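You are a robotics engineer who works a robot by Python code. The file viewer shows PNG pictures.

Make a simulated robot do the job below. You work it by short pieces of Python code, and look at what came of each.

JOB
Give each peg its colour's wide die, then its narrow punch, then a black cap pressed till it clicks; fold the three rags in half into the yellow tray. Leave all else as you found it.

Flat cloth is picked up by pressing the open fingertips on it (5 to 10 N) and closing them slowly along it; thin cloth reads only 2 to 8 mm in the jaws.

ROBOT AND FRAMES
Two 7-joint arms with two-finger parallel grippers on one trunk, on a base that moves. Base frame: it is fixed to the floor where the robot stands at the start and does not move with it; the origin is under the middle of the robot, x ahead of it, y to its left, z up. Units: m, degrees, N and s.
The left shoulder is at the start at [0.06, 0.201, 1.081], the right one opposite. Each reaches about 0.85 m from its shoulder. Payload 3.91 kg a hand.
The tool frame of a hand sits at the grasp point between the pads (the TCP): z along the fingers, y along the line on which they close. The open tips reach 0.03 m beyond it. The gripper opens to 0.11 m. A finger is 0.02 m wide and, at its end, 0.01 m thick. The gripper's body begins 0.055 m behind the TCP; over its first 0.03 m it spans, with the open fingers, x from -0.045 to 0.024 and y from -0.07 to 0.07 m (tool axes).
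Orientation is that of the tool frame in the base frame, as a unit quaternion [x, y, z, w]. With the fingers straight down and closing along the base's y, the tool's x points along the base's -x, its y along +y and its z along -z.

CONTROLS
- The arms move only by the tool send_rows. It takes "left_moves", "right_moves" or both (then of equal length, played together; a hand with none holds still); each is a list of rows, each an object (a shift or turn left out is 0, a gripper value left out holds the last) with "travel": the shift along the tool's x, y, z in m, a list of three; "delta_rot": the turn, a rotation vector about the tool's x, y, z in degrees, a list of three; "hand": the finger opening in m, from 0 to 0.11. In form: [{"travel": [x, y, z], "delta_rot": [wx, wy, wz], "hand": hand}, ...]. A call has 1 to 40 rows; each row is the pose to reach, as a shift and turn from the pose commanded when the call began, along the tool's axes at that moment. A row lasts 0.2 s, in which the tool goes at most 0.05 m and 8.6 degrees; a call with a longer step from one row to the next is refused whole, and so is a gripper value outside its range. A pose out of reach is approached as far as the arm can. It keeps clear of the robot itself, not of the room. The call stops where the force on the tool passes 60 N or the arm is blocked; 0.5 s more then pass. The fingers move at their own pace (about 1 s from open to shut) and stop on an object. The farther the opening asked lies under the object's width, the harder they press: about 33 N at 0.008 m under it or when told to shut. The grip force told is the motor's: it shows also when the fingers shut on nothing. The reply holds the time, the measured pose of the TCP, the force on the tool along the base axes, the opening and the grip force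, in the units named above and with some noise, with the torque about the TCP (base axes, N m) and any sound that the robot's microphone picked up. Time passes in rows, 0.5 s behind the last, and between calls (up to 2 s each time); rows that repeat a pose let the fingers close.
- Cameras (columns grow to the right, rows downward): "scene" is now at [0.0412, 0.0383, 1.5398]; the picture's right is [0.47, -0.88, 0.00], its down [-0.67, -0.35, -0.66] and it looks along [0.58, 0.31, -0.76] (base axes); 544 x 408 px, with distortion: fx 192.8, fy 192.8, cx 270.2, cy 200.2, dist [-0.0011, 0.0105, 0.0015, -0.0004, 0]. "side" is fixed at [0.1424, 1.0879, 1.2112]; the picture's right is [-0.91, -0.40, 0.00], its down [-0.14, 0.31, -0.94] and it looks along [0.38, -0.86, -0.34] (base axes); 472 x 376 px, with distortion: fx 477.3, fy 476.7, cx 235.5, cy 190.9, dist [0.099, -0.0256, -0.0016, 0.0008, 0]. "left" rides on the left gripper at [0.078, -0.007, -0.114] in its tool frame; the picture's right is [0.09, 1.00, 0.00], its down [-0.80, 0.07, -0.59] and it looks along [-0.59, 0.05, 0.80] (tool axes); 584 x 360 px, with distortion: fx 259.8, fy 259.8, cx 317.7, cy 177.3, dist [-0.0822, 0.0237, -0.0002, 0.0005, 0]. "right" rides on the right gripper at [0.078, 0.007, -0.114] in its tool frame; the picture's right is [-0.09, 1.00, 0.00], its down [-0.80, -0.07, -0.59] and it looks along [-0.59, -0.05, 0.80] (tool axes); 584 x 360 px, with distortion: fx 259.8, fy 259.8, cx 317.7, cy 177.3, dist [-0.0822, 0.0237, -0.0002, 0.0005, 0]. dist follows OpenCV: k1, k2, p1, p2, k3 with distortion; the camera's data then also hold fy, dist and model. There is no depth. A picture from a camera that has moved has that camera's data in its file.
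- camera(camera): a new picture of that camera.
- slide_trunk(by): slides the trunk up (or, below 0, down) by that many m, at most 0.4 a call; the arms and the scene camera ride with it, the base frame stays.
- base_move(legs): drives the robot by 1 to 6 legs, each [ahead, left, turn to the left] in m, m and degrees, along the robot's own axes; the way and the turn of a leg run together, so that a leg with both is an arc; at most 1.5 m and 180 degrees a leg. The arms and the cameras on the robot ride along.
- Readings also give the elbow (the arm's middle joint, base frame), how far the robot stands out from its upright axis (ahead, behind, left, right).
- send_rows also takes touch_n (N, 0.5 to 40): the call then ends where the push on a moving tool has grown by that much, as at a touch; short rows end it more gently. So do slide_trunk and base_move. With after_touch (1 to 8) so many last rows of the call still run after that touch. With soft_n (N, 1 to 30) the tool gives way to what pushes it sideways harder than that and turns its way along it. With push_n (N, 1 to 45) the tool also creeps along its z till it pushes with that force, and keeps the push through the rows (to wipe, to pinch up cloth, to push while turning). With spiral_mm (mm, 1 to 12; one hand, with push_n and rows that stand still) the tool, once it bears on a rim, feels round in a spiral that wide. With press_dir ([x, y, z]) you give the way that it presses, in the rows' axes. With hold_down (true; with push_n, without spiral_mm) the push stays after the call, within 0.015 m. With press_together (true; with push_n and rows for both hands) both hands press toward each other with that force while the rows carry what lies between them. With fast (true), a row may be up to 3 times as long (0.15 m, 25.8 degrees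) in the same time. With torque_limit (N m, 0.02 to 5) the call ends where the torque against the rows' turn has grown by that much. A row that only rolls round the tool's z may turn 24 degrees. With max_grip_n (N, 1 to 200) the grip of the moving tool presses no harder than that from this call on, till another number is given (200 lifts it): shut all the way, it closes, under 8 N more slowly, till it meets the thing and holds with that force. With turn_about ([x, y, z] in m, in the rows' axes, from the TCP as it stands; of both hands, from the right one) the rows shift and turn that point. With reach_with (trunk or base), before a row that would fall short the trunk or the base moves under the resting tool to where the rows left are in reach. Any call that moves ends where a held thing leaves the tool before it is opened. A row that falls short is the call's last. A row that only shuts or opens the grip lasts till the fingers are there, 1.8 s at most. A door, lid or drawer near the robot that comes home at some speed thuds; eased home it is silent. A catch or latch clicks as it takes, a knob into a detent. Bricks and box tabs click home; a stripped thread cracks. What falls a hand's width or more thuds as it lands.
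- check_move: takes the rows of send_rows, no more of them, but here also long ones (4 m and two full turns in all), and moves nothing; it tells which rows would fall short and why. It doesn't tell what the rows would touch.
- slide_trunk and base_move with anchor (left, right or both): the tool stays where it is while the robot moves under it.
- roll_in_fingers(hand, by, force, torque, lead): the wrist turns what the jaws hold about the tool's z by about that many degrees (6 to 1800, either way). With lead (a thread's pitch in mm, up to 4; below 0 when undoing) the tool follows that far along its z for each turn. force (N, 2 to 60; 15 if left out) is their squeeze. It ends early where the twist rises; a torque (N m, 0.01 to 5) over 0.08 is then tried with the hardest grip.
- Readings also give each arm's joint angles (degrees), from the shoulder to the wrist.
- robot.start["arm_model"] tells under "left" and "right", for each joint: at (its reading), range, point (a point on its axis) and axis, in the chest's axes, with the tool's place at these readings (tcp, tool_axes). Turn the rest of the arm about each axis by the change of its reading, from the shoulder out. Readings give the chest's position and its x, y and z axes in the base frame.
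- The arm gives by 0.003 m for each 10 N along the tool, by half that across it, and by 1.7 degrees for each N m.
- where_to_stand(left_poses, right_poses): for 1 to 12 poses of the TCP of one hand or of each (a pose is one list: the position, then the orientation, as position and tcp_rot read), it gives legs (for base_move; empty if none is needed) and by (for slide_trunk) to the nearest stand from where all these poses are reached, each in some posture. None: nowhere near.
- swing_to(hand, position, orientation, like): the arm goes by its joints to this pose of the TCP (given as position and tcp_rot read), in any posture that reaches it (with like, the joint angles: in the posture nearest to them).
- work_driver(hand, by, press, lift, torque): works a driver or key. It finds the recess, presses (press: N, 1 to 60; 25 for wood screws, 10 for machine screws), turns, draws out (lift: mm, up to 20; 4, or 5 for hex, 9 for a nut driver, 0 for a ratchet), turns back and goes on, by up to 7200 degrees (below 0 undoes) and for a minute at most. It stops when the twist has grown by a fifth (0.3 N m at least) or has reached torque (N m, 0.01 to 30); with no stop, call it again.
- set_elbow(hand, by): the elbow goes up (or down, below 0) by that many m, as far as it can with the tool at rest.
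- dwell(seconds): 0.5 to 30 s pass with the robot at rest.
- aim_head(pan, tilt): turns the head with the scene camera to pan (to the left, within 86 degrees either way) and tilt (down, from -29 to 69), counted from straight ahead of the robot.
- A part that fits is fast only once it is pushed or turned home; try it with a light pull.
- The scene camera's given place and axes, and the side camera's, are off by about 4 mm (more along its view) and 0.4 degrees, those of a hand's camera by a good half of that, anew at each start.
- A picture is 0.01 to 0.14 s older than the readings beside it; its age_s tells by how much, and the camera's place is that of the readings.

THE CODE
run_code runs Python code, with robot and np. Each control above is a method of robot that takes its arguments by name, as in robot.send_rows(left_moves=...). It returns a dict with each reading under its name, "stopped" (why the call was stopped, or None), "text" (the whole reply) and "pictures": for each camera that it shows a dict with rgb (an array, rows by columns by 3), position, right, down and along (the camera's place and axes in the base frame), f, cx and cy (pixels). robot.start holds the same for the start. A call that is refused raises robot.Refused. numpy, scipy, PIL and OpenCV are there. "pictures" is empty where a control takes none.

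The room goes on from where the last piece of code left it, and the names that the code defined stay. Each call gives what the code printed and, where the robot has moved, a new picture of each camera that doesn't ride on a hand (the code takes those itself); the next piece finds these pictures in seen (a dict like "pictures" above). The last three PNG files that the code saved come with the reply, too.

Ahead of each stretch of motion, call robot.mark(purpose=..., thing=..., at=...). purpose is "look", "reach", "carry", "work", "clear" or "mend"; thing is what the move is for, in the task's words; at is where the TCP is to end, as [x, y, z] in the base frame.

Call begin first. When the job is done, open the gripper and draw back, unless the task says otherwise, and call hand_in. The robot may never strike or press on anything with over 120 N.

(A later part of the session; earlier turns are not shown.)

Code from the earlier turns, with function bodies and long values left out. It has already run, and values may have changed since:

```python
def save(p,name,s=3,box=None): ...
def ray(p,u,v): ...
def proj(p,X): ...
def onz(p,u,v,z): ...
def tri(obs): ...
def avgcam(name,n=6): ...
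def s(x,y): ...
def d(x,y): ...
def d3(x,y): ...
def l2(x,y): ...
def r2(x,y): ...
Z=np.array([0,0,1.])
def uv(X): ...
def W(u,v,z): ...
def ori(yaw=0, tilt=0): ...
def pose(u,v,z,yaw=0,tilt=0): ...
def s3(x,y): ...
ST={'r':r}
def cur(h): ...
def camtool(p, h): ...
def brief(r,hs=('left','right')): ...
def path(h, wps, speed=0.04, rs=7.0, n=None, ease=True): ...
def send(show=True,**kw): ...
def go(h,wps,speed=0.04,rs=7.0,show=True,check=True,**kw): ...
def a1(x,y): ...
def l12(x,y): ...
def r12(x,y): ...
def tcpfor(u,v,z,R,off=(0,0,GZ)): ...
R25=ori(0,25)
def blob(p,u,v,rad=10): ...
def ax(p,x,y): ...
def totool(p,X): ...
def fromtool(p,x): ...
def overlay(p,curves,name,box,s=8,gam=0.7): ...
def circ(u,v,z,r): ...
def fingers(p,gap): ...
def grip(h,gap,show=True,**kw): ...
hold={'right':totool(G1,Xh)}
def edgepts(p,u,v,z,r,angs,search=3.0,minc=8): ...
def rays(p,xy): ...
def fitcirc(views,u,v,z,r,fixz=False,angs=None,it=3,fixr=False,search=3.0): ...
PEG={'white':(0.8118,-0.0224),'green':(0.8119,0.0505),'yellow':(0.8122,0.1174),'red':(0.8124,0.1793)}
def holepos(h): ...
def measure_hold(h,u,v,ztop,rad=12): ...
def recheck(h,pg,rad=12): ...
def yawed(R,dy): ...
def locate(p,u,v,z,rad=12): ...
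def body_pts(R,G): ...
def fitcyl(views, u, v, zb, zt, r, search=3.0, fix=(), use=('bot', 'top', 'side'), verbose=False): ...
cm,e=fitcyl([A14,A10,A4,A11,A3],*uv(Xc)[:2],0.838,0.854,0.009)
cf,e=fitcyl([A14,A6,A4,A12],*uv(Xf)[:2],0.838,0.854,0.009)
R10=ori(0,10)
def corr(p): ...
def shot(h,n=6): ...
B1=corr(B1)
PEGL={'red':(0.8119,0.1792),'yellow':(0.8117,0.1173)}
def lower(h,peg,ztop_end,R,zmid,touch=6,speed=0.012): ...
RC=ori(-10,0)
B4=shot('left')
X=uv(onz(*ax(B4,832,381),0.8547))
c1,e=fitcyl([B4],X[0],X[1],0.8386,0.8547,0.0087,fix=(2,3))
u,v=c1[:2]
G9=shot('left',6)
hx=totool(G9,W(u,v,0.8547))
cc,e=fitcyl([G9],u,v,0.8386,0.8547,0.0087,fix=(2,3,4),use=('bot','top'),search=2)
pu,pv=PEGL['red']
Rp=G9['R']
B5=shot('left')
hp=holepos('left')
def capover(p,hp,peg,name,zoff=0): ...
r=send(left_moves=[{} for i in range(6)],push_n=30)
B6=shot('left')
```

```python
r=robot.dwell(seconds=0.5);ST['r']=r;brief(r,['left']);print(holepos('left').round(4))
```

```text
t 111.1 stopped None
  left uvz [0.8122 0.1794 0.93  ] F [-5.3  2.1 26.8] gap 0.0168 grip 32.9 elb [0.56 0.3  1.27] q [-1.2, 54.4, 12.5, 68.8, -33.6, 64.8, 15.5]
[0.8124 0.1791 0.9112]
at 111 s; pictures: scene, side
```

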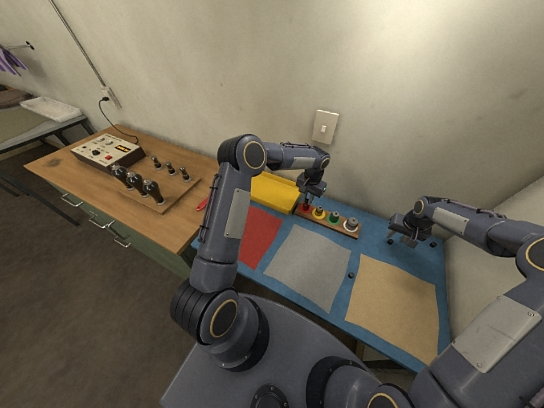

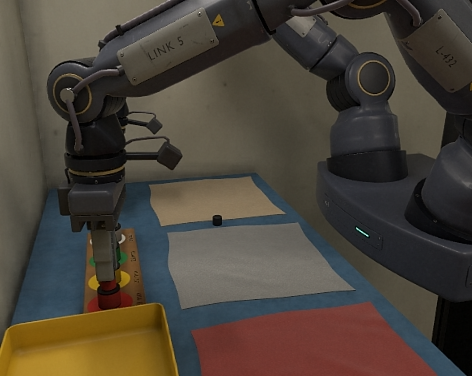

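```python
def up(h,d,n=2,show=True,**kw):
    R=cur(h)[1]
    return send(show,**{h+'_moves':[{'travel':[float(x) for x in R.inv().apply(Z*d*(i+1)/n)]} for i in range(n)]},**kw)
r=up('left',0.007);print(holepos('left').round(4))
```

```text
t 111.7 stopped None
  left uvz [0.8123 0.1795 0.93  ] F [-3.4  0.9 12.1] gap 0.0168 grip 33.1 elb [0.56 0.3  1.27] q [-1.2, 54.2, 12.5, 69.0, -33.5, 64.9, 15.5]
  > left joints allow a turn about the tool's z of: [200.0, -200.0]
[0.8125 0.1792 0.9112]
at 112 s; pictures: scene, side
```

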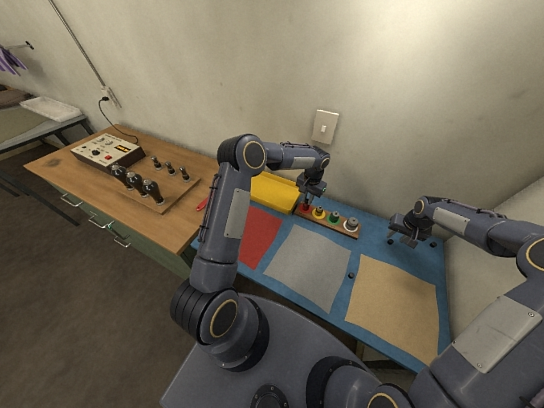

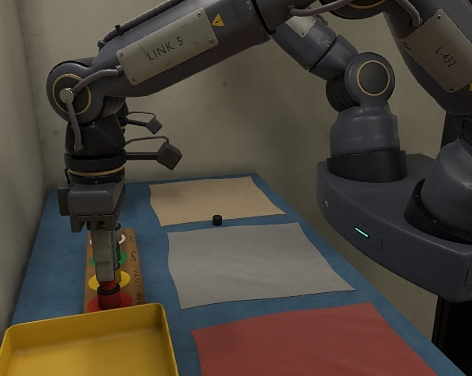

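```python
r=up('left',0.0073);print(holepos('left').round(4))
```

```text
t 112.3 stopped None
  left uvz [0.8123 0.1795 0.9301] F [ 0.1 -0.8 -3. ] gap 0.0168 grip 33.0 elb [0.55 0.3  1.27] q [-1.3, 54.0, 12.5, 69.4, -33.5, 64.8, 15.5]
  > left joints allow a turn about the tool's z of: [200.0, -200.0]
[0.8125 0.1792 0.9113]
at 112 s; pictures: scene, side
```

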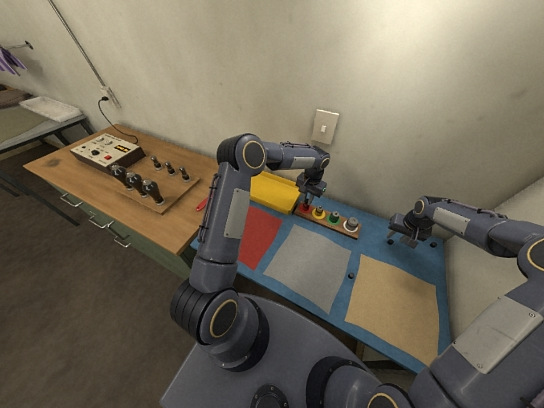

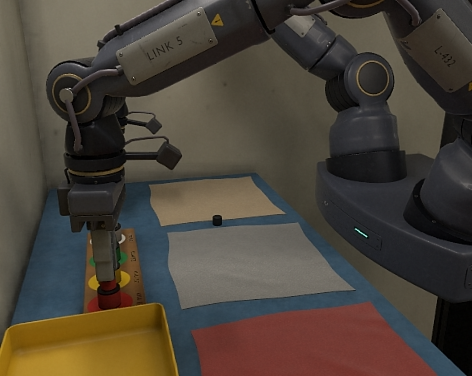

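```python
X=uv(onz(*ax(B1,1187,597),0.8547));c2,e=fitcyl([B1],X[0],X[1],0.8386,0.8547,0.0087,fix=(2,3));print(c2.round(4),e)
robot.mark(purpose='clear',thing='black cap',at=list(tcpfor(0.79,0.165,0.942,Rp)))
grip('left',0.031,show=False)
RC2=ori(-20,0)
u,v=c2[:2]
robot.mark(purpose='reach',thing='black cap',at=list(tcpfor(u,v,0.8535,RC2)))
r=go('left',[(tcpfor(0.811,0.179,0.93,Rp),Rp),(tcpfor(0.78,0.155,0.944,Rp),Rp),(tcpfor(0.655,-0.02,0.925,RC2),RC2),(tcpfor(u,v,0.888,RC2),RC2)],speed=0.04)
B7=shot('left'); save(B7,'a.png',3,(40,0,584,260))
c2,e=fitcyl([B7],u,v,0.8386,0.8547,0.0087,fix=(2,3),search=4);print(c2.round(4),e)
```

```text
[ 0.6073 -0.0718  0.8386  0.8547  0.0087] 0.09
t 116.4 stopped None
  left uvz [ 0.6067 -0.0716  0.9083] F [0.1 0.3 0.2] gap 0.0307 grip 0.2 elb [0.52 0.16 1.31] q [-32.8, 56.9, 14.7, 92.5, -35.4, 52.0, 49.6]
  > left joints allow a turn about the tool's z of: [240.0, -190.0]
[ 0.608  -0.0723  0.8386  0.8547  0.0087] 0.05
at 116 s; pictures: scene, side, a.png
```

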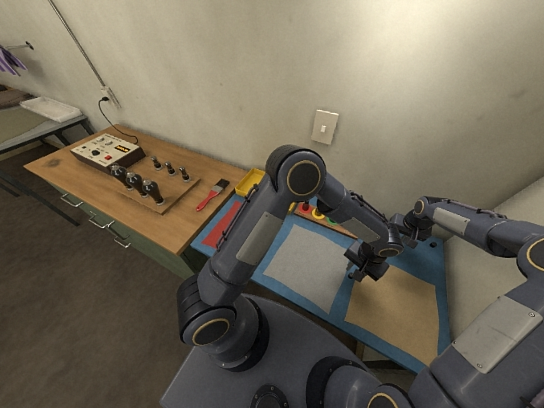

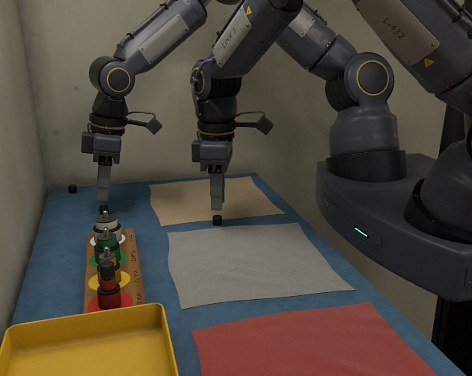

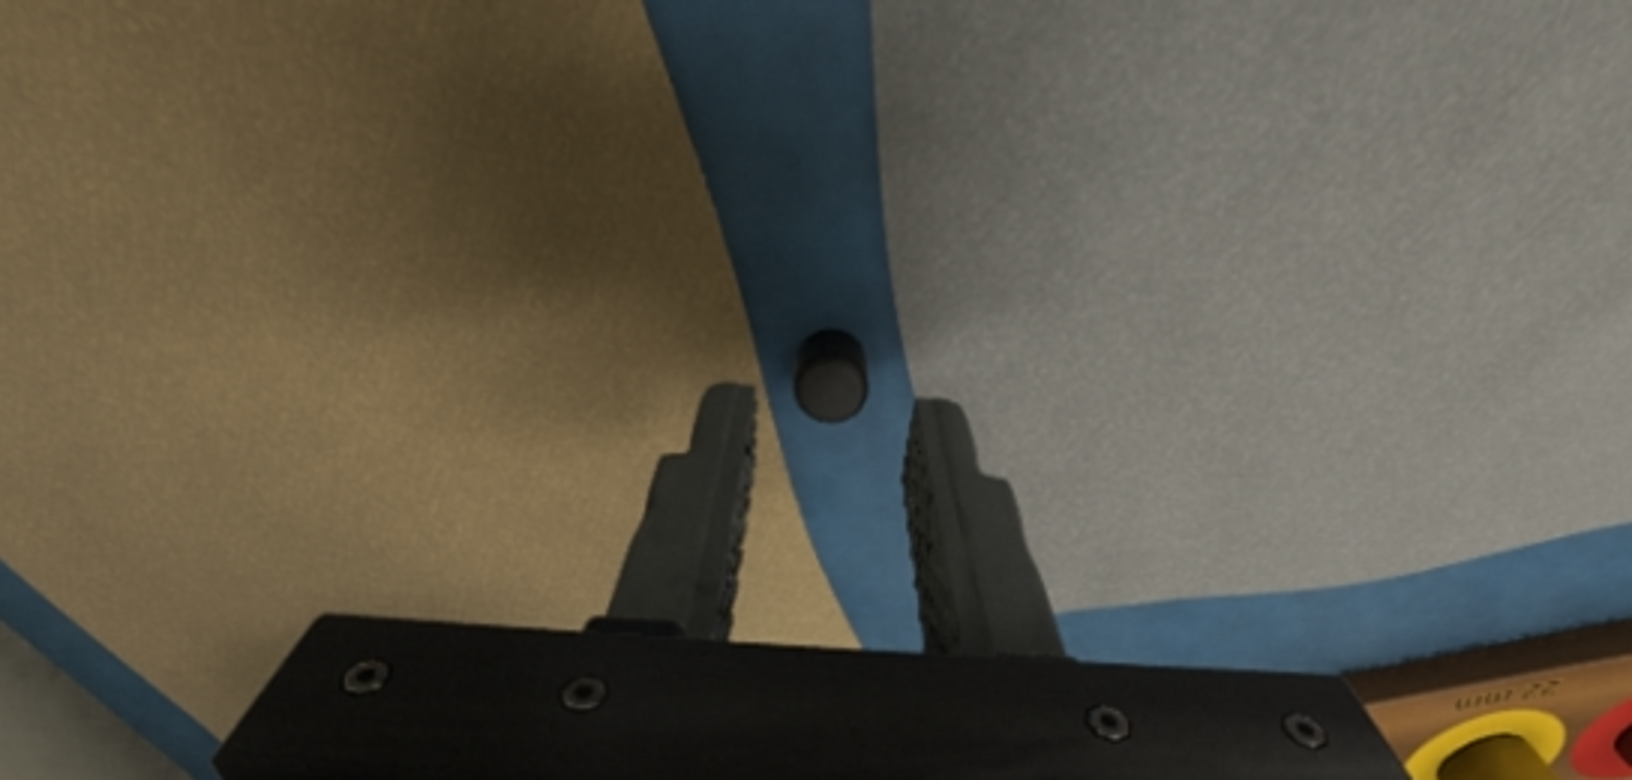

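```python
u,v=c2[:2]
go('left',[(tcpfor(u,v,0.87,RC2),RC2),(tcpfor(u,v,0.8538,RC2),RC2)],speed=0.018)
r=grip('left',0.0)
G10=shot('left',6)
assert 0.014<r['left_finger_gap']<0.02
hx=totool(G10,W(u,v,0.8547));print(hx.round(4))
cc,e=fitcyl([G10],u,v,0.8386,0.8547,0.0087,fix=(2,3,4),use=('bot','top'),search=2);h2=totool(G10,W(cc[0],cc[1],0.8547));print(cc.round(4),e,h2.round(4))
hold['left']=np.array([(hx[0]+h2[0])/2,-0.0003,hx[2]])
PEGL['yellow']=(0.8116,0.1173)
pu,pv=PEGL['yellow'];Rp=yawed(G10['R'],10)
robot.mark(purpose='carry',thing='black cap',at=list(tcpfor(pu,pv,0.915,Rp,hold['left'])))
go('left',[(tcpfor(u+.008,v+.008,0.89,RC2),G10['R']),(tcpfor(0.745,0.06,0.937,RC),yawed(G10['R'],7)),(tcpfor(pu,pv,0.934,Rp,hold['left']),Rp)],speed=0.04)
B8=shot('left');hp=holepos('left');print(hp.round(4))
capover(B8,hp,PEGL['yellow'],'a.png',0.0013)
print(fitcirc([B8],pu,pv,0.8553,0.029,fixz=True))
```

```text
t 117.4 stopped None
  left uvz [ 0.608  -0.0721  0.8735] F [ 0.2  0.1 -0.2] gap 0.0307 grip 0.0 elb [0.53 0.15 1.29] q [-32.4, 60.8, 12.9, 92.5, -36.6, 47.4, 50.5]
  > left joints allow a turn about the tool's z of: [240.0, -190.0]
t 118.6 stopped None
  left uvz [ 0.6083 -0.0722  0.8739] F [0.1 0.2 0.2] gap 0.0162 grip 33.5 elb [0.53 0.15 1.29] q [-32.8, 60.8, 12.6, 92.5, -36.9, 47.4, 50.9]
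  > left joints allow a turn about the tool's z of: [240.0, -190.0]
[ 0.0002 -0.0001  0.0192]
[ 0.6079 -0.0724  0.8386  0.8547  0.0087] 0.04 [ 0.0003 -0.0004  0.0192]
t 121.4 stopped None
  left uvz [0.8125 0.1176 0.9518] F [0.1 0.  0.2] gap 0.0162 grip 33.0 elb [0.56 0.26 1.27] q [-8.4, 56.1, 12.3, 65.0, -31.7, 68.8, 20.5]
  > left joints allow a turn about the tool's z of: [200.0, -190.0]
[0.8121 0.1172 0.9326]
(array([0.81163938, 0.11703382, 0.8553    , 0.02883652]), 0.0291610957544354)
at 121 s; pictures: scene, side, a.png
```

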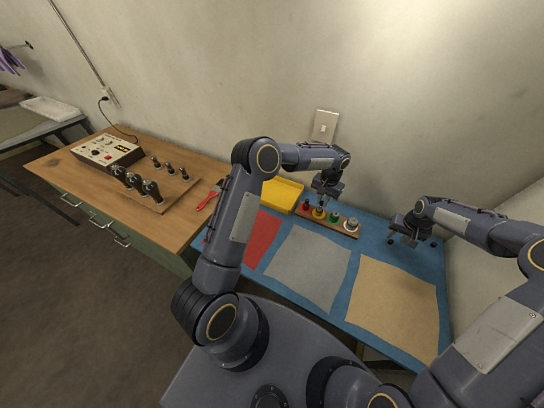

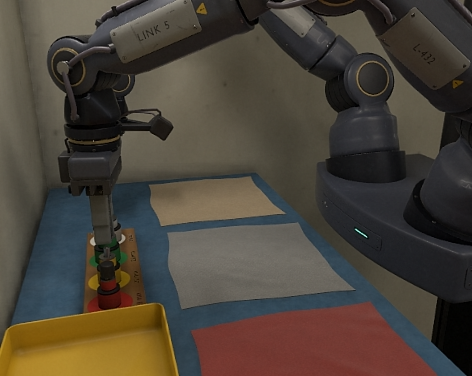

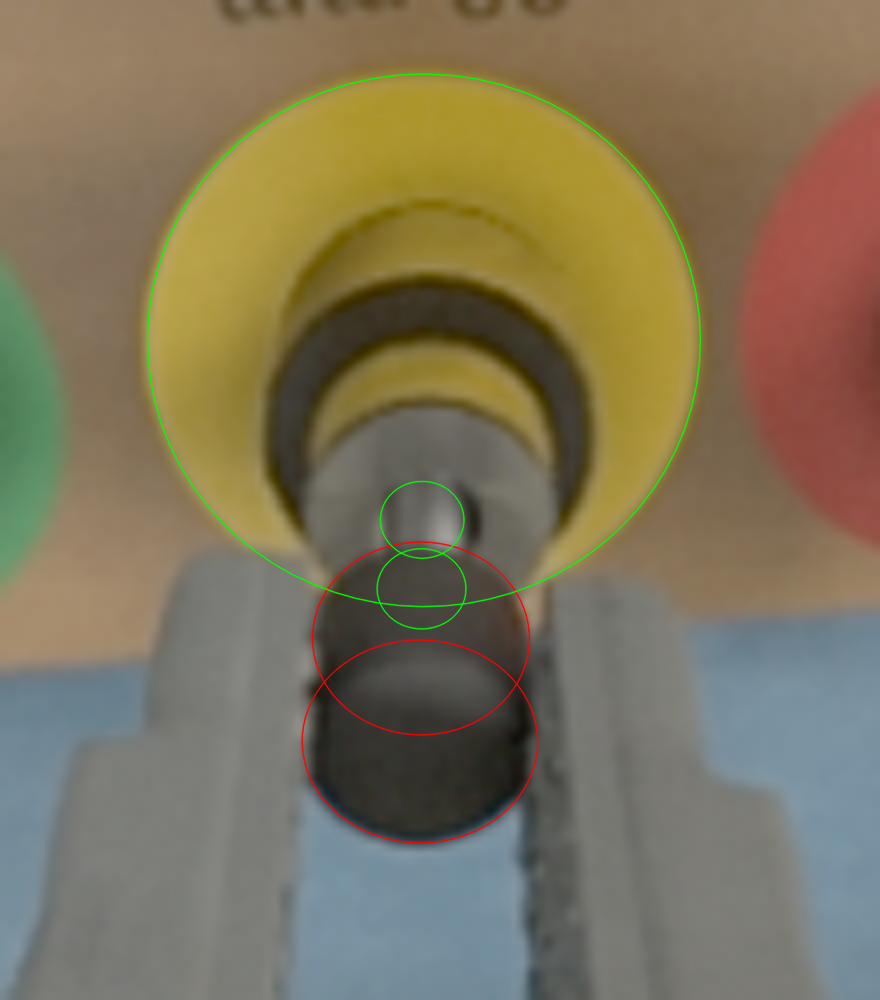

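```python
PEGL['yellow']=(0.8119,0.1171)
r=lower('left','yellow',0.911,Rp,0.928,touch=4,speed=0.004)
assert holepos('left')[2]<0.918
robot.mark(purpose='work',thing='black cap',at=list(cur('left')[0]-Z*0.0037))
r=send(left_moves=[{} for i in range(6)],push_n=30)
print(holepos('left').round(4))
if 'snap' in r['text'] or 'click' in r['text']:
    Fz=r['left_contact_force'][2]
    r=up('left',(Fz+3)/2100,3);print(holepos('left').round(4))
```

```text
t 123.0 stopped stopped in row 5 (left hand): the force on the tool changed by as much as was asked; the commanded pose now lies on the row's line, as far along as the tool got
  left uvz [0.8125 0.1173 0.9421] F [-0.9  1.1 -0.4] gap 0.0162 grip 33.0 elb [0.56 0.26 1.27] q [-8.3, 56.9, 11.9, 65.2, -31.8, 67.7, 20.6]
  > left joints allow a turn about the tool's z of: [200.0, -190.0]
  > stopped in row 5 (left hand): the force on the tool changed by as much as was asked; the commanded pose now lies on the row's line, as far along as the tool got
hole top at [0.8121 0.117  0.9229]
Traceback (most recent call last):
  File "code44", line 4, in <module>
    assert holepos('left')[2]<0.918
           ^^^^^^^^^^^^^^^^^^^^^^^^
AssertionError
at 123 s; pictures: scene, side
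```

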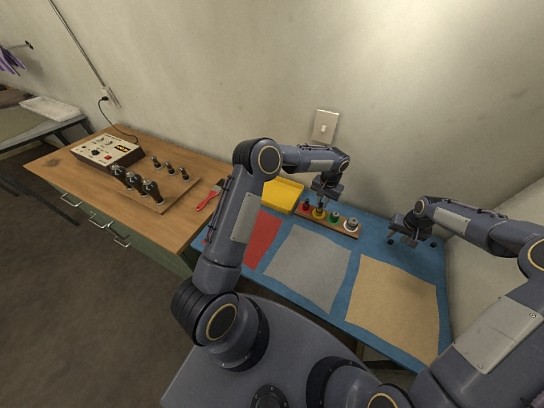

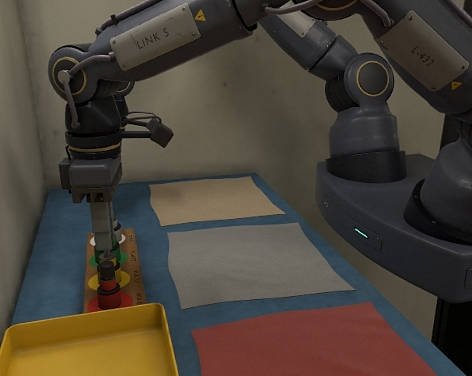

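```python
R_=cur('left')[1]
rows=[{'travel':[float(x) for x in R_.inv().apply(W(-0.0004,0.0005,-dz))]} for dz in (0.001,0.004,0.007,0.010,0.012)]
r=send(left_moves=rows,touch_n=6);print(holepos('left').round(4))
assert holepos('left')[2]<0.918
robot.mark(purpose='work',thing='black cap',at=list(cur('left')[0]-Z*0.0037))
r=send(left_moves=[{} for i in range(6)],push_n=30)
print(holepos('left').round(4))
if 'snap' in r['text'] or 'click' in r['text']:
    Fz=r['left_contact_force'][2]
    r=up('left',(Fz+3)/2100,3);print(holepos('left').round(4))
```

```text
t 124.6 stopped stopped in row 5 (left hand): the force on the tool changed by as much as was asked; the commanded pose now lies on the row's line, as far along as the tool got
  left uvz [0.8117 0.1174 0.9342] F [0.1 0.2 0. ] gap 0.0162 grip 32.6 elb [0.56 0.26 1.26] q [-8.1, 57.3, 11.7, 66.0, -31.9, 66.5, 20.8]
  > left joints allow a turn about the tool's z of: [200.0, -190.0]
  > stopped in row 5 (left hand): the force on the tool changed by as much as was asked; the commanded pose now lies on the row's line, as far along as the tool got
[0.8113 0.1171 0.915 ]
t 126.0 stopped None
  left uvz [0.8122 0.1175 0.9314] F [-4.4  3.  27.6] gap 0.0165 grip 32.7 elb [0.56 0.26 1.26] q [-8.0, 57.8, 11.5, 65.8, -32.2, 65.7, 20.4]
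  > left joints allow a turn about the tool's z of: [200.0, -190.0]
  > heard: snap
[0.812  0.1172 0.9122]
t 126.9 stopped None
  left uvz [0.8122 0.1176 0.9313] F [ 1.2 -0.2 -3. ] gap 0.0162 grip 33.1 elb [0.56 0.26 1.26] q [-8.1, 57.3, 11.4, 66.3, -32.1, 65.8, 20.4]
  > left joints allow a turn about the tool's z of: [200.0, -190.0]
[0.812  0.1173 0.9121]
at 127 s; pictures: scene, side
```

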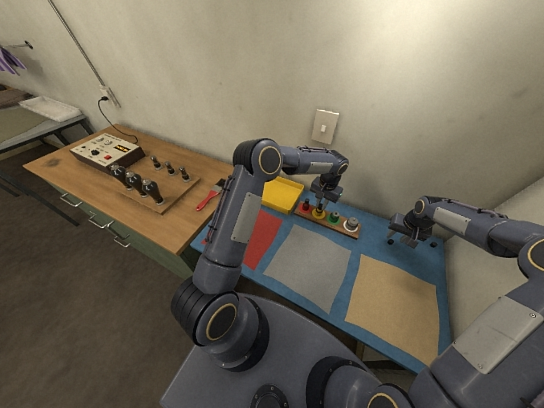

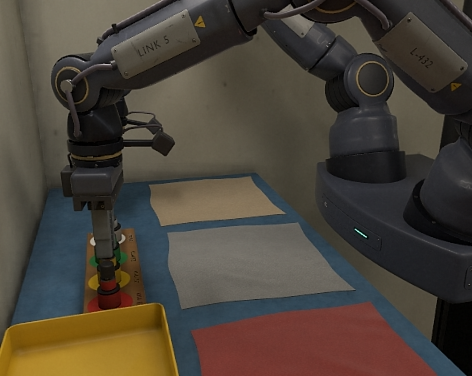

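```python
robot.mark(purpose='clear',thing='black cap',at=list(W(0.595,0.34,0.97)))
grip('left',0.031,show=False)
RF=ori(-90,0)
r=go('left',[(tcpfor(0.811,0.1175,0.93,Rp),Rp),(tcpfor(0.785,0.135,0.948,Rp),yawed(Rp,-8)),(W(0.595,0.34,0.97),RF,0.045)],speed=0.042)
A16=shot('right'); save(A16,'a.png',3,(40,0,584,260))
c3,e=fitcyl([A16],*cm,fix=(2,3),search=4);print(c3.round(4),e)
```

```text
t 131.1 stopped None
  left uvz [0.5936 0.3393 0.9697] F [0.2 0.1 0. ] gap 0.0452 grip 0.1 elb [0.35 0.39 1.37] q [31.8, 14.8, 23.7, 117.1, -33.7, 51.1, -76.9]
  > left joints allow a turn about the tool's z of: [100.0, -260.0]
[ 0.8158 -0.1824  0.8373  0.8534  0.0087] 0.04
at 131 s; pictures: scene, side, a.png
```

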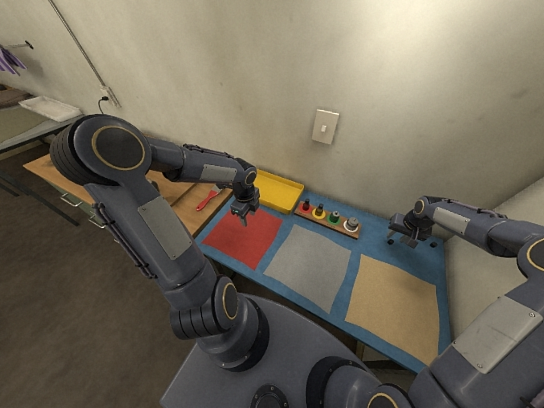

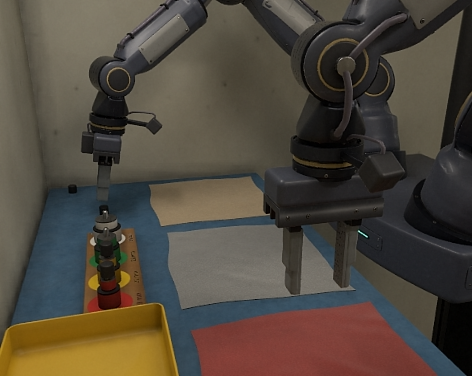

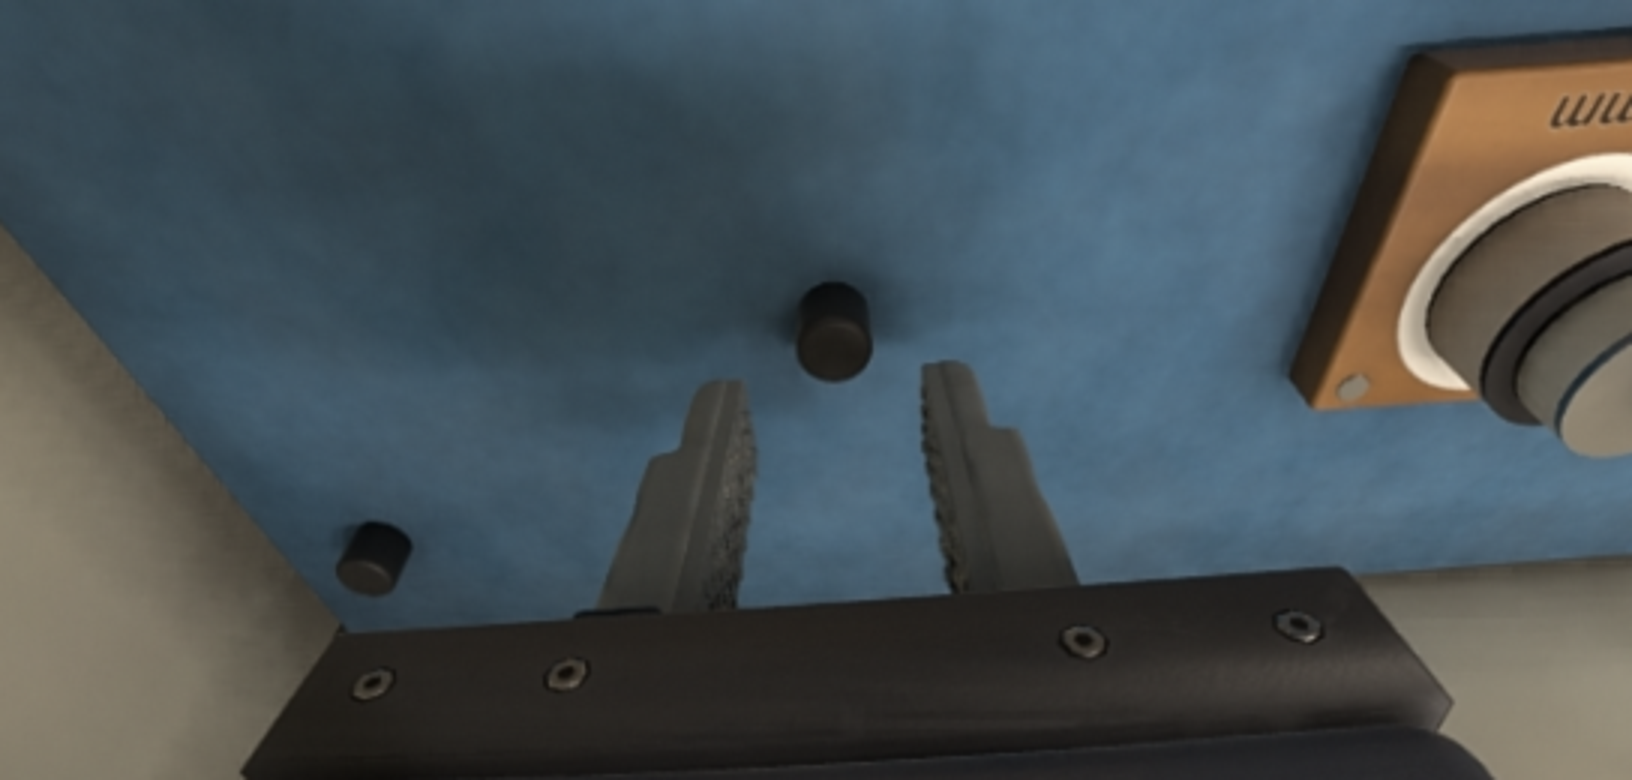

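```python
u,v=c3[0]+0.001,c3[1]
robot.mark(purpose='reach',thing='black cap',at=list(tcpfor(u,v,0.8542,R10)))
go('right',[(tcpfor(u,v,0.87,R10),R10),(tcpfor(u,v,0.8542,R10),R10)],speed=0.018)
r=grip('right',0.0)
G11=shot('right',6)
assert 0.014<r['right_finger_gap']<0.02
hx=totool(G11,W(c3[0],c3[1],0.8534));print(hx.round(4))
cc,e=fitcyl([G11],c3[0],c3[1],0.8373,0.8534,0.0087,fix=(2,3,4),use=('bot','top'),search=2);h2=totool(G11,W(cc[0],cc[1],0.8534));print(cc.round(4),e,h2.round(4))
hold['right']=np.array([(hx[0]+h2[0])/2,0.0002,(hx[2]+h2[2])/2])
pu,pv=0.8112,0.0506;Rp=G11['R']
robot.mark(purpose='carry',thing='black cap',at=list(tcpfor(pu,pv,0.914,Rp,hold['right'])))
go('right',[(tcpfor(u,v+.008,0.892,R10),Rp),(tcpfor(0.813,-0.085,0.938,R10),Rp),(tcpfor(0.812,0.0,0.943,R10),Rp),(tcpfor(pu,pv,0.934,Rp,hold['right']),Rp)],speed=0.04)
A17=shot('right');hp=holepos('right');print(hp.round(4))
x,e=fitcirc([A17],pu,pv,0.8537,0.029,fixz=True);print(x.round(4),e)
capover(A17,hp,x[:2],'a.png',0)
```

```text
t 132.0 stopped None
  right uvz [ 0.8134 -0.1823  0.8738] F [-0.2  0.1  0. ] gap 0.0347 grip 0.1 elb [ 0.54 -0.24  1.27] q [2.0, 51.3, -0.3, 80.2, -29.4, 41.1, 16.9]
  > right joints allow a turn about the tool's z of: [210.0, -210.0]
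t 132.8 stopped None
  right uvz [ 0.8134 -0.1826  0.8741] F [-0.1  0.2  0.1] gap 0.0162 grip 32.4 elb [ 0.54 -0.24  1.27] q [2.0, 51.3, -0.3, 80.1, -29.3, 41.2, 16.8]
  > right joints allow a turn about the tool's z of: [210.0, -210.0]
[0.0012 0.0002 0.0208]
[ 0.816  -0.1823  0.8373  0.8534  0.0087] 0.06 [0.001  0.0003 0.0208]
t 135.0 stopped None
  right uvz [0.8084 0.0513 0.954 ] F [-0.2  0.1 -0.4] gap 0.0162 grip 33.3 elb [ 0.54 -0.11  1.29] q [-24.9, 57.8, -0.1, 67.6, -26.8, 56.3, 38.2]
  > right joints allow a turn about the tool's z of: [170.0, -230.0]
[0.8109 0.0516 0.9333]
[0.8112 0.0505 0.8537 0.0287] 0.04577837580327371
at 135 s; pictures: scene, side, a.png
```

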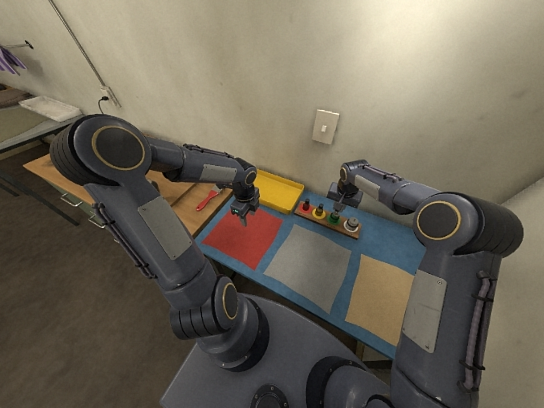

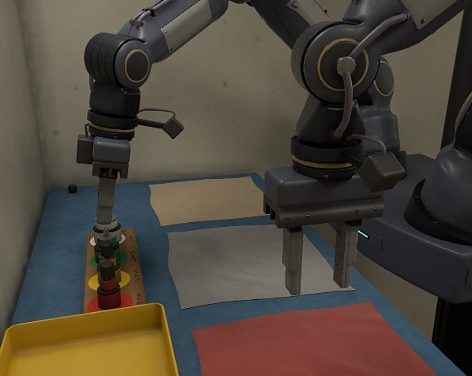

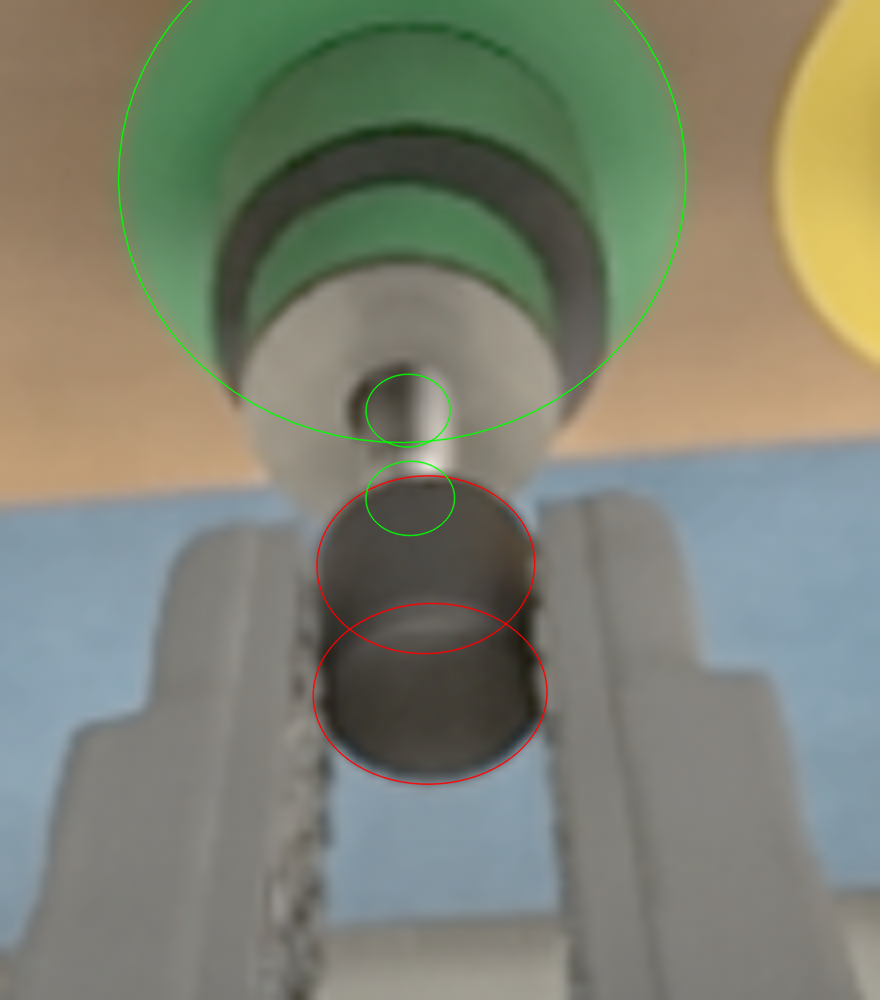

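```python
PEG['green']=(0.8112,0.0504)
def press(h,force=30):
    robot.mark(purpose='work',thing='black cap',at=list(cur(h)[0]-Z*0.0035))
    pd=[float(x) for x in cur(h)[1].inv().apply(-Z)]
    r=send(**{h+'_moves':[{} for i in range(6)]},push_n=force,press_dir=pd)
    print(holepos(h).round(4))
    return r
r=lower('right','green',0.910,Rp,0.927,touch=6,speed=0.004)
assert holepos('right')[2]<0.917
r=press('right')
if 'snap' in r['text'] or 'click' in r['text']:
    Fz=r['right_contact_force'][2]
    r=up('right',(Fz+2.5)/2150,3);print(holepos('right').round(4))
```

```text
t 137.0 stopped stopped in row 7 (right hand): the force on the tool changed by as much as was asked; the commanded pose now lies on the row's line, as far along as the tool got
  right uvz [0.8094 0.0507 0.9346] F [-0.6 -0.3  0.2] gap 0.0162 grip 33.3 elb [ 0.55 -0.11  1.28] q [-24.5, 59.8, -0.5, 67.4, -26.9, 55.1, 38.3]
  > right joints allow a turn about the tool's z of: [170.0, -230.0]
  > stopped in row 7 (right hand): the force on the tool changed by as much as was asked; the commanded pose now lies on the row's line, as far along as the tool got
hole top at [0.8117 0.0508 0.9139]
t 138.5 stopped None
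  right uvz [0.809  0.0505 0.9321] F [-6.8 -2.8 29.3] gap 0.0162 grip 33.3 elb [ 0.55 -0.11  1.28] q [-24.4, 60.2, -0.7, 67.5, -27.1, 54.2, 38.4]
  > right joints allow a turn about the tool's z of: [170.0, -230.0]
  > heard: snap
[0.8115 0.0507 0.9114]
t 139.4 stopped None
  right uvz [0.8092 0.0506 0.9322] F [-1.7 -0.3 -0.2] gap 0.0165 grip 33.1 elb [ 0.55 -0.11  1.28] q [-24.5, 59.9, -0.7, 67.6, -26.8, 54.7, 38.2]
  > right joints allow a turn about the tool's z of: [170.0, -230.0]
[0.8115 0.0507 0.9115]
at 139 s; pictures: scene, side
```

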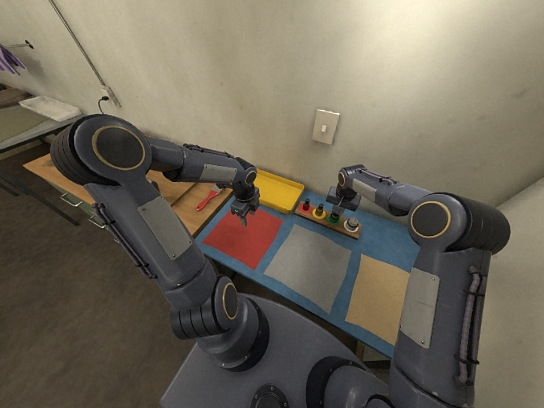

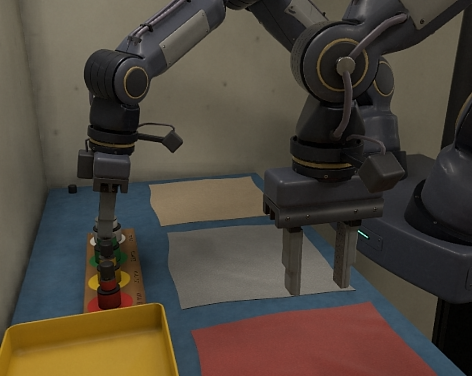

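```python
r=up('right',0.0014,1);print(holepos('right').round(4))
assert r['right_contact_force'][2]<-1.5 and holepos('right')[2]<0.912
robot.mark(purpose='clear',thing='black cap',at=list(tcpfor(0.812,0.03,0.948,R10)))
grip('right',0.031,show=False)
RK=ori(-45,25)
u,v=cf[:2]
robot.mark(purpose='reach',thing='black cap',at=list(tcpfor(u,v,0.8548,RK)))
r=go('right',[(tcpfor(0.8115,0.0506,0.93,Rp),Rp),(tcpfor(0.813,0.025,0.949,Rp),ori(-3,11)),(tcpfor(0.835,-0.15,0.94,ori(-25,20)),ori(-25,20)),(tcpfor(0.862,-0.29,0.912,RK),ori(-43,25)),(tcpfor(u-.004,v+.004,0.886,RK),RK)],speed=0.04)
print(r['stands out'])
A18=shot('right'); save(A18,'a.png',3,(40,0,584,260))
c4,e=fitcyl([A18],u,v,0.8373,0.8534,0.0087,fix=(2,3),search=4);print(c4.round(4),e)
```

```text
t 139.8 stopped None
  right uvz [0.8092 0.0506 0.9322] F [-1.2  1.1 -3.4] gap 0.0165 grip 33.3 elb [ 0.55 -0.11  1.28] q [-24.4, 59.9, -0.7, 67.6, -26.7, 54.7, 38.2]
  > right joints allow a turn about the tool's z of: [170.0, -230.0]
[0.8115 0.0507 0.9115]
t 144.7 stopped None
  right uvz [ 0.8736 -0.3242  0.9048] F [-0.3  0.5  0.1] gap 0.0314 grip 0.0 elb [ 0.55 -0.23  1.27] q [-1.0, 54.3, -19.8, 67.7, -28.4, 37.9, 53.3]
  > right joints allow a turn about the tool's z of: [160.0, -240.0]
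[0.69, 0.29, 0.42, 0.4]
[ 0.8821 -0.3333  0.8373  0.8534  0.0086] 0.07
at 145 s; pictures: scene, side, a.png
```

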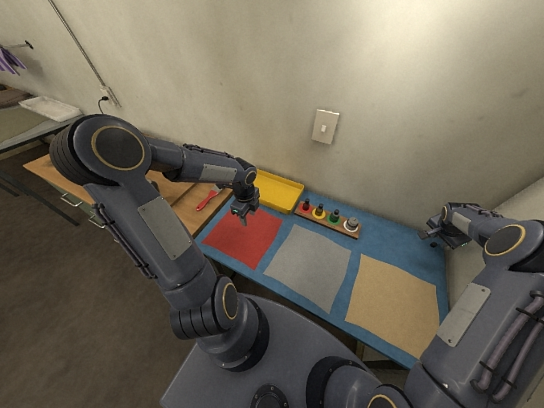

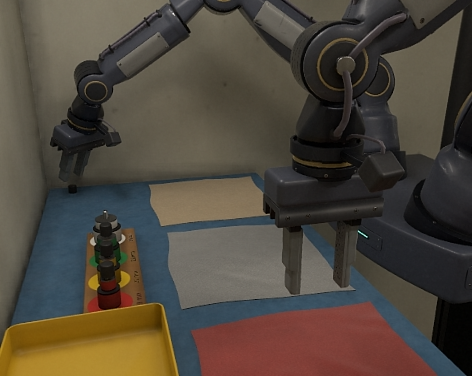

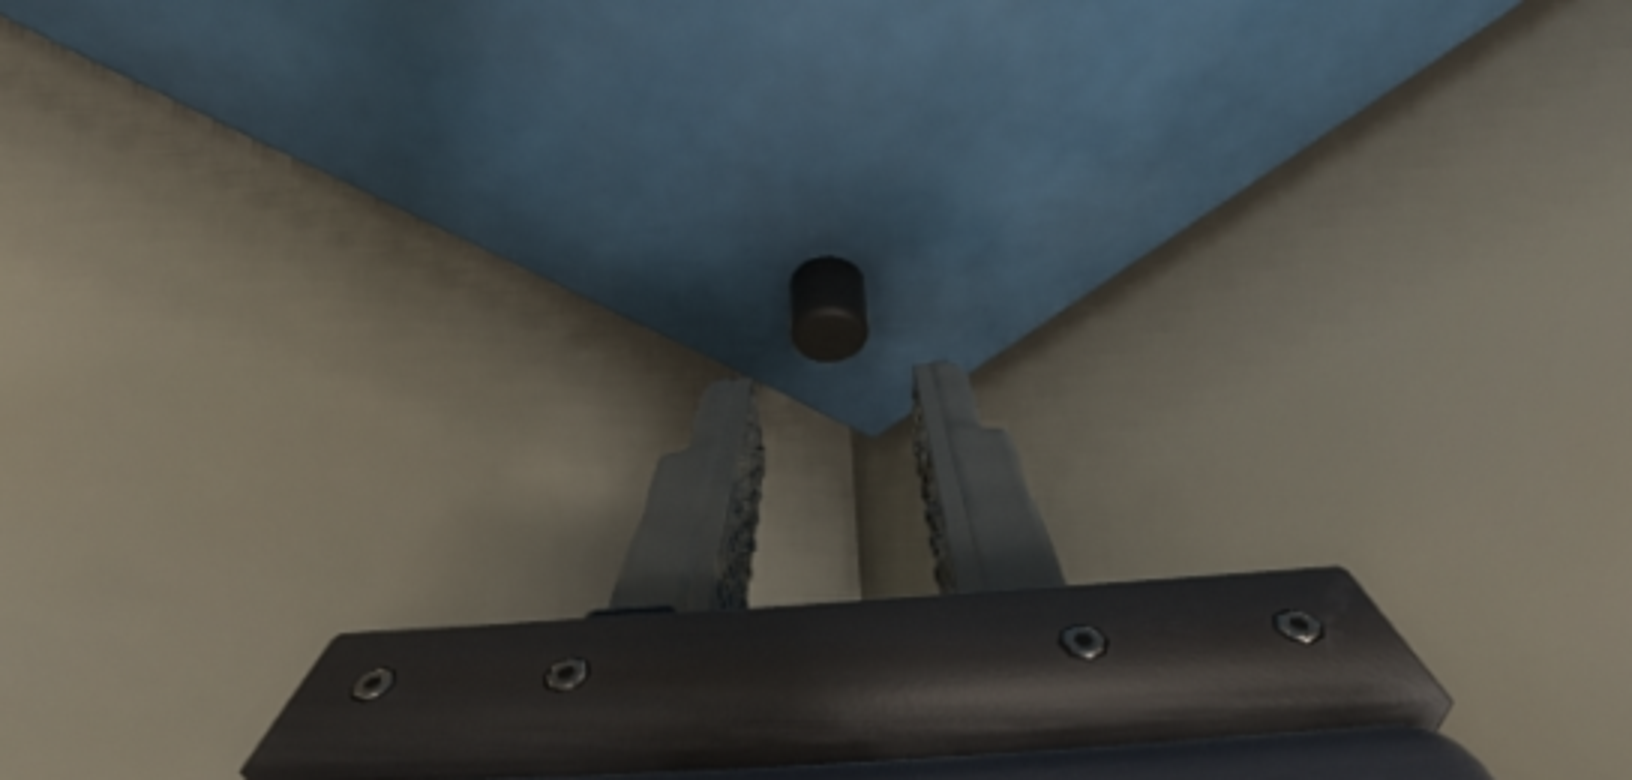

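```python
u,v=c4[0]+0.0005,c4[1]-0.0003
go('right',[(tcpfor(u,v,0.87,RK),RK),(tcpfor(u,v,0.8548,RK),RK)],speed=0.018)
r=grip('right',0.0)
G12=shot('right',6)
assert 0.014<r['right_finger_gap']<0.02
hx=totool(G12,W(c4[0],c4[1],0.8534));print(hx.round(4))
cc,e=fitcyl([G12],c4[0],c4[1],0.8373,0.8534,0.0087,fix=(2,3,4),use=('bot','top'),search=2);h2=totool(G12,W(cc[0],cc[1],0.8534));print(cc.round(4),e,h2.round(4))
hold['right']=np.array([(hx[0]+h2[0])/2,0.0002,(hx[2]+h2[2])/2])
pu,pv=0.812,-0.0224;Rp=yawed(G12['R'],45)
robot.mark(purpose='carry',thing='black cap',at=list(tcpfor(pu,pv,0.914,Rp,hold['right'])))
go('right',[(tcpfor(u-.012,v+.014,0.888,RK),G12['R']),(tcpfor(0.835,-0.18,0.93,ori(-23,25)),yawed(G12['R'],22)),(tcpfor(0.815,-0.065,0.941,R25),yawed(G12['R'],41)),(tcpfor(pu,pv,0.934,Rp,hold['right']),Rp)],speed=0.04)
A19=shot('right');hp=holepos('right');print(hp.round(4))
x,e=fitcirc([A19],pu,pv,0.8537,0.029,fixz=True);print(x.round(4),e)
capover(A19,hp,x[:2],'a.png',0)
```

```text
t 145.8 stopped None
  right uvz [ 0.8761 -0.3279  0.8725] F [-0.2  0.5  0.3] gap 0.0314 grip 0.1 elb [ 0.57 -0.22  1.25] q [-0.1, 58.2, -21.0, 66.8, -28.6, 34.7, 55.1]
  > right joints allow a turn about the tool's z of: [160.0, -240.0]
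t 146.5 stopped None
  right uvz [ 0.8765 -0.327   0.8727] F [-0.4  0.5  0.3] gap 0.0168 grip 32.5 elb [ 0.57 -0.22  1.25] q [-0.2, 58.2, -21.0, 66.6, -28.6, 34.9, 55.1]
  > right joints allow a turn about the tool's z of: [160.0, -240.0]
[ 0.0007 -0.0004  0.021 ]
[ 0.8826 -0.3331  0.8373  0.8534  0.0087] 0.14 [0.0004 0.     0.0212]
t 149.1 stopped None
  right uvz [ 0.8025 -0.0227  0.9538] F [-0.3 -0.1 -0.1] gap 0.0168 grip 33.0 elb [ 0.5  -0.14  1.34] q [-26.5, 46.5, -10.4, 90.3, -38.6, 30.7, 47.3]
  > right joints allow a turn about the tool's z of: [200.0, -240.0]
[ 0.8111 -0.0224  0.9345]
[ 0.8121 -0.0224  0.8537  0.0289] 0.042690880308737106
at 149 s; pictures: scene, side, a.png
```

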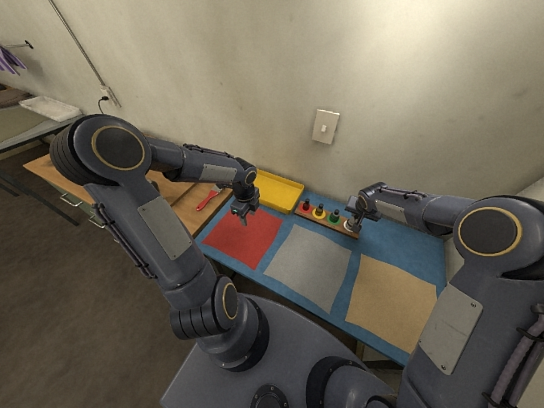

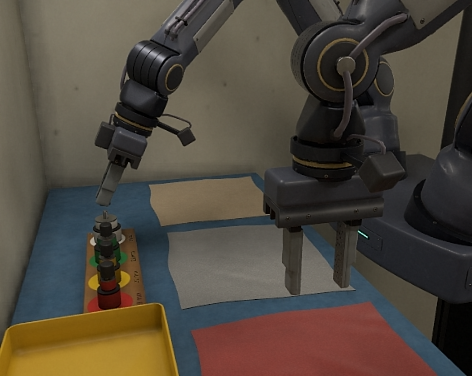

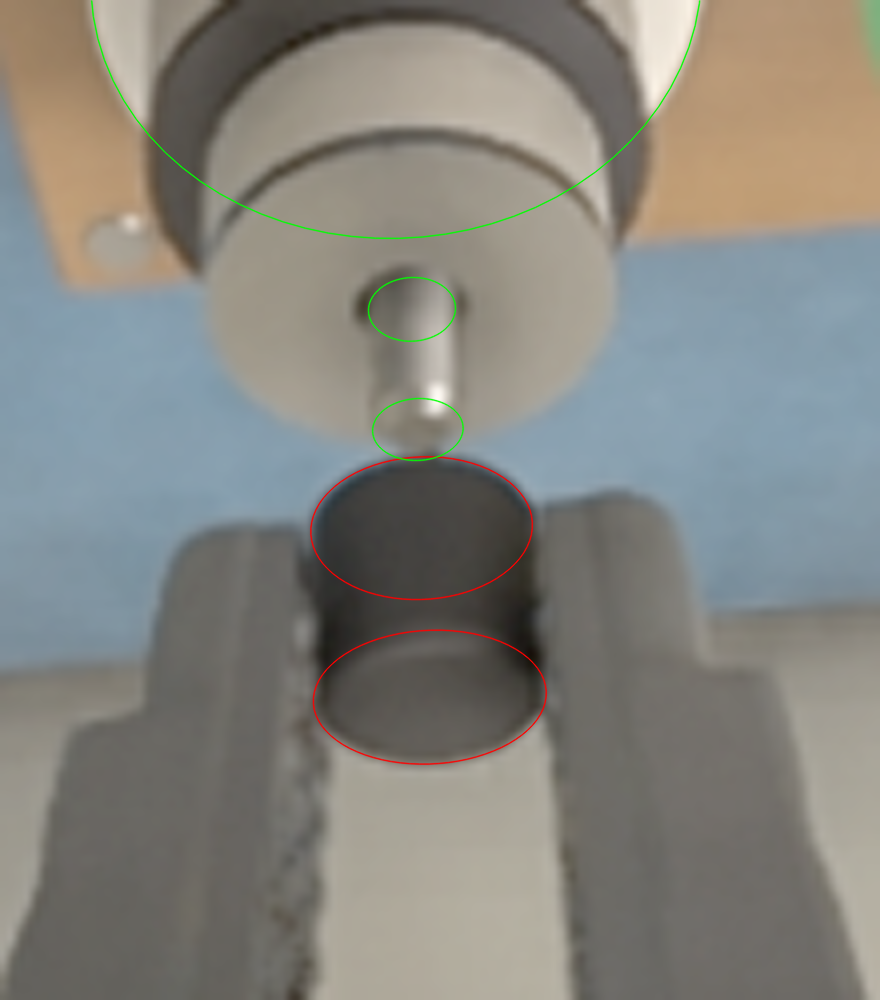

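```python
PEG['white']=(0.8120,-0.0224)
r=lower('right','white',0.910,Rp,0.927,touch=6,speed=0.004)
assert holepos('right')[2]<0.917
r=press('right')
if 'snap' in r['text'] or 'click' in r['text']:
    Fz=r['right_contact_force'][2]
    r=up('right',(Fz+3)/2050,3);print(holepos('right').round(4))
A20=shot('right');capover(A20,holepos('right'),PEG['white'],'a.png',0)
```

```text
t 151.5 stopped stopped in row 8 (right hand): the force on the tool changed by as much as was asked; the commanded pose now lies on the row's line, as far along as the tool got
  right uvz [ 0.8034 -0.0224  0.9331] F [-0.5  0.2 -0.2] gap 0.0168 grip 32.6 elb [ 0.51 -0.13  1.33] q [-26.8, 49.0, -11.9, 90.5, -39.3, 28.0, 49.2]
  > right joints allow a turn about the tool's z of: [200.0, -240.0]
  > stopped in row 8 (right hand): the force on the tool changed by as much as was asked; the commanded pose now lies on the row's line, as far along as the tool got
hole top at [ 0.8119 -0.0223  0.9138]
t 153.0 stopped None
  right uvz [ 0.8036 -0.0224  0.9298] F [-3.5 -4.1 28. ] gap 0.0168 grip 32.7 elb [ 0.51 -0.13  1.32] q [-27.2, 49.8, -12.8, 90.7, -39.8, 26.5, 49.9]
  > right joints allow a turn about the tool's z of: [200.0, -240.0]
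  > heard: snap
[ 0.8124 -0.0223  0.9106]
t 153.9 stopped None
  right uvz [ 0.8039 -0.0225  0.9298] F [-0.9  0.1 -3.7] gap 0.0168 grip 32.6 elb [ 0.51 -0.13  1.32] q [-26.6, 49.4, -11.9, 90.3, -39.0, 27.9, 48.8]
  > right joints allow a turn about the tool's z of: [200.0, -240.0]
[ 0.8124 -0.0223  0.9105]
at 154 s; pictures: scene, side, a.png
```

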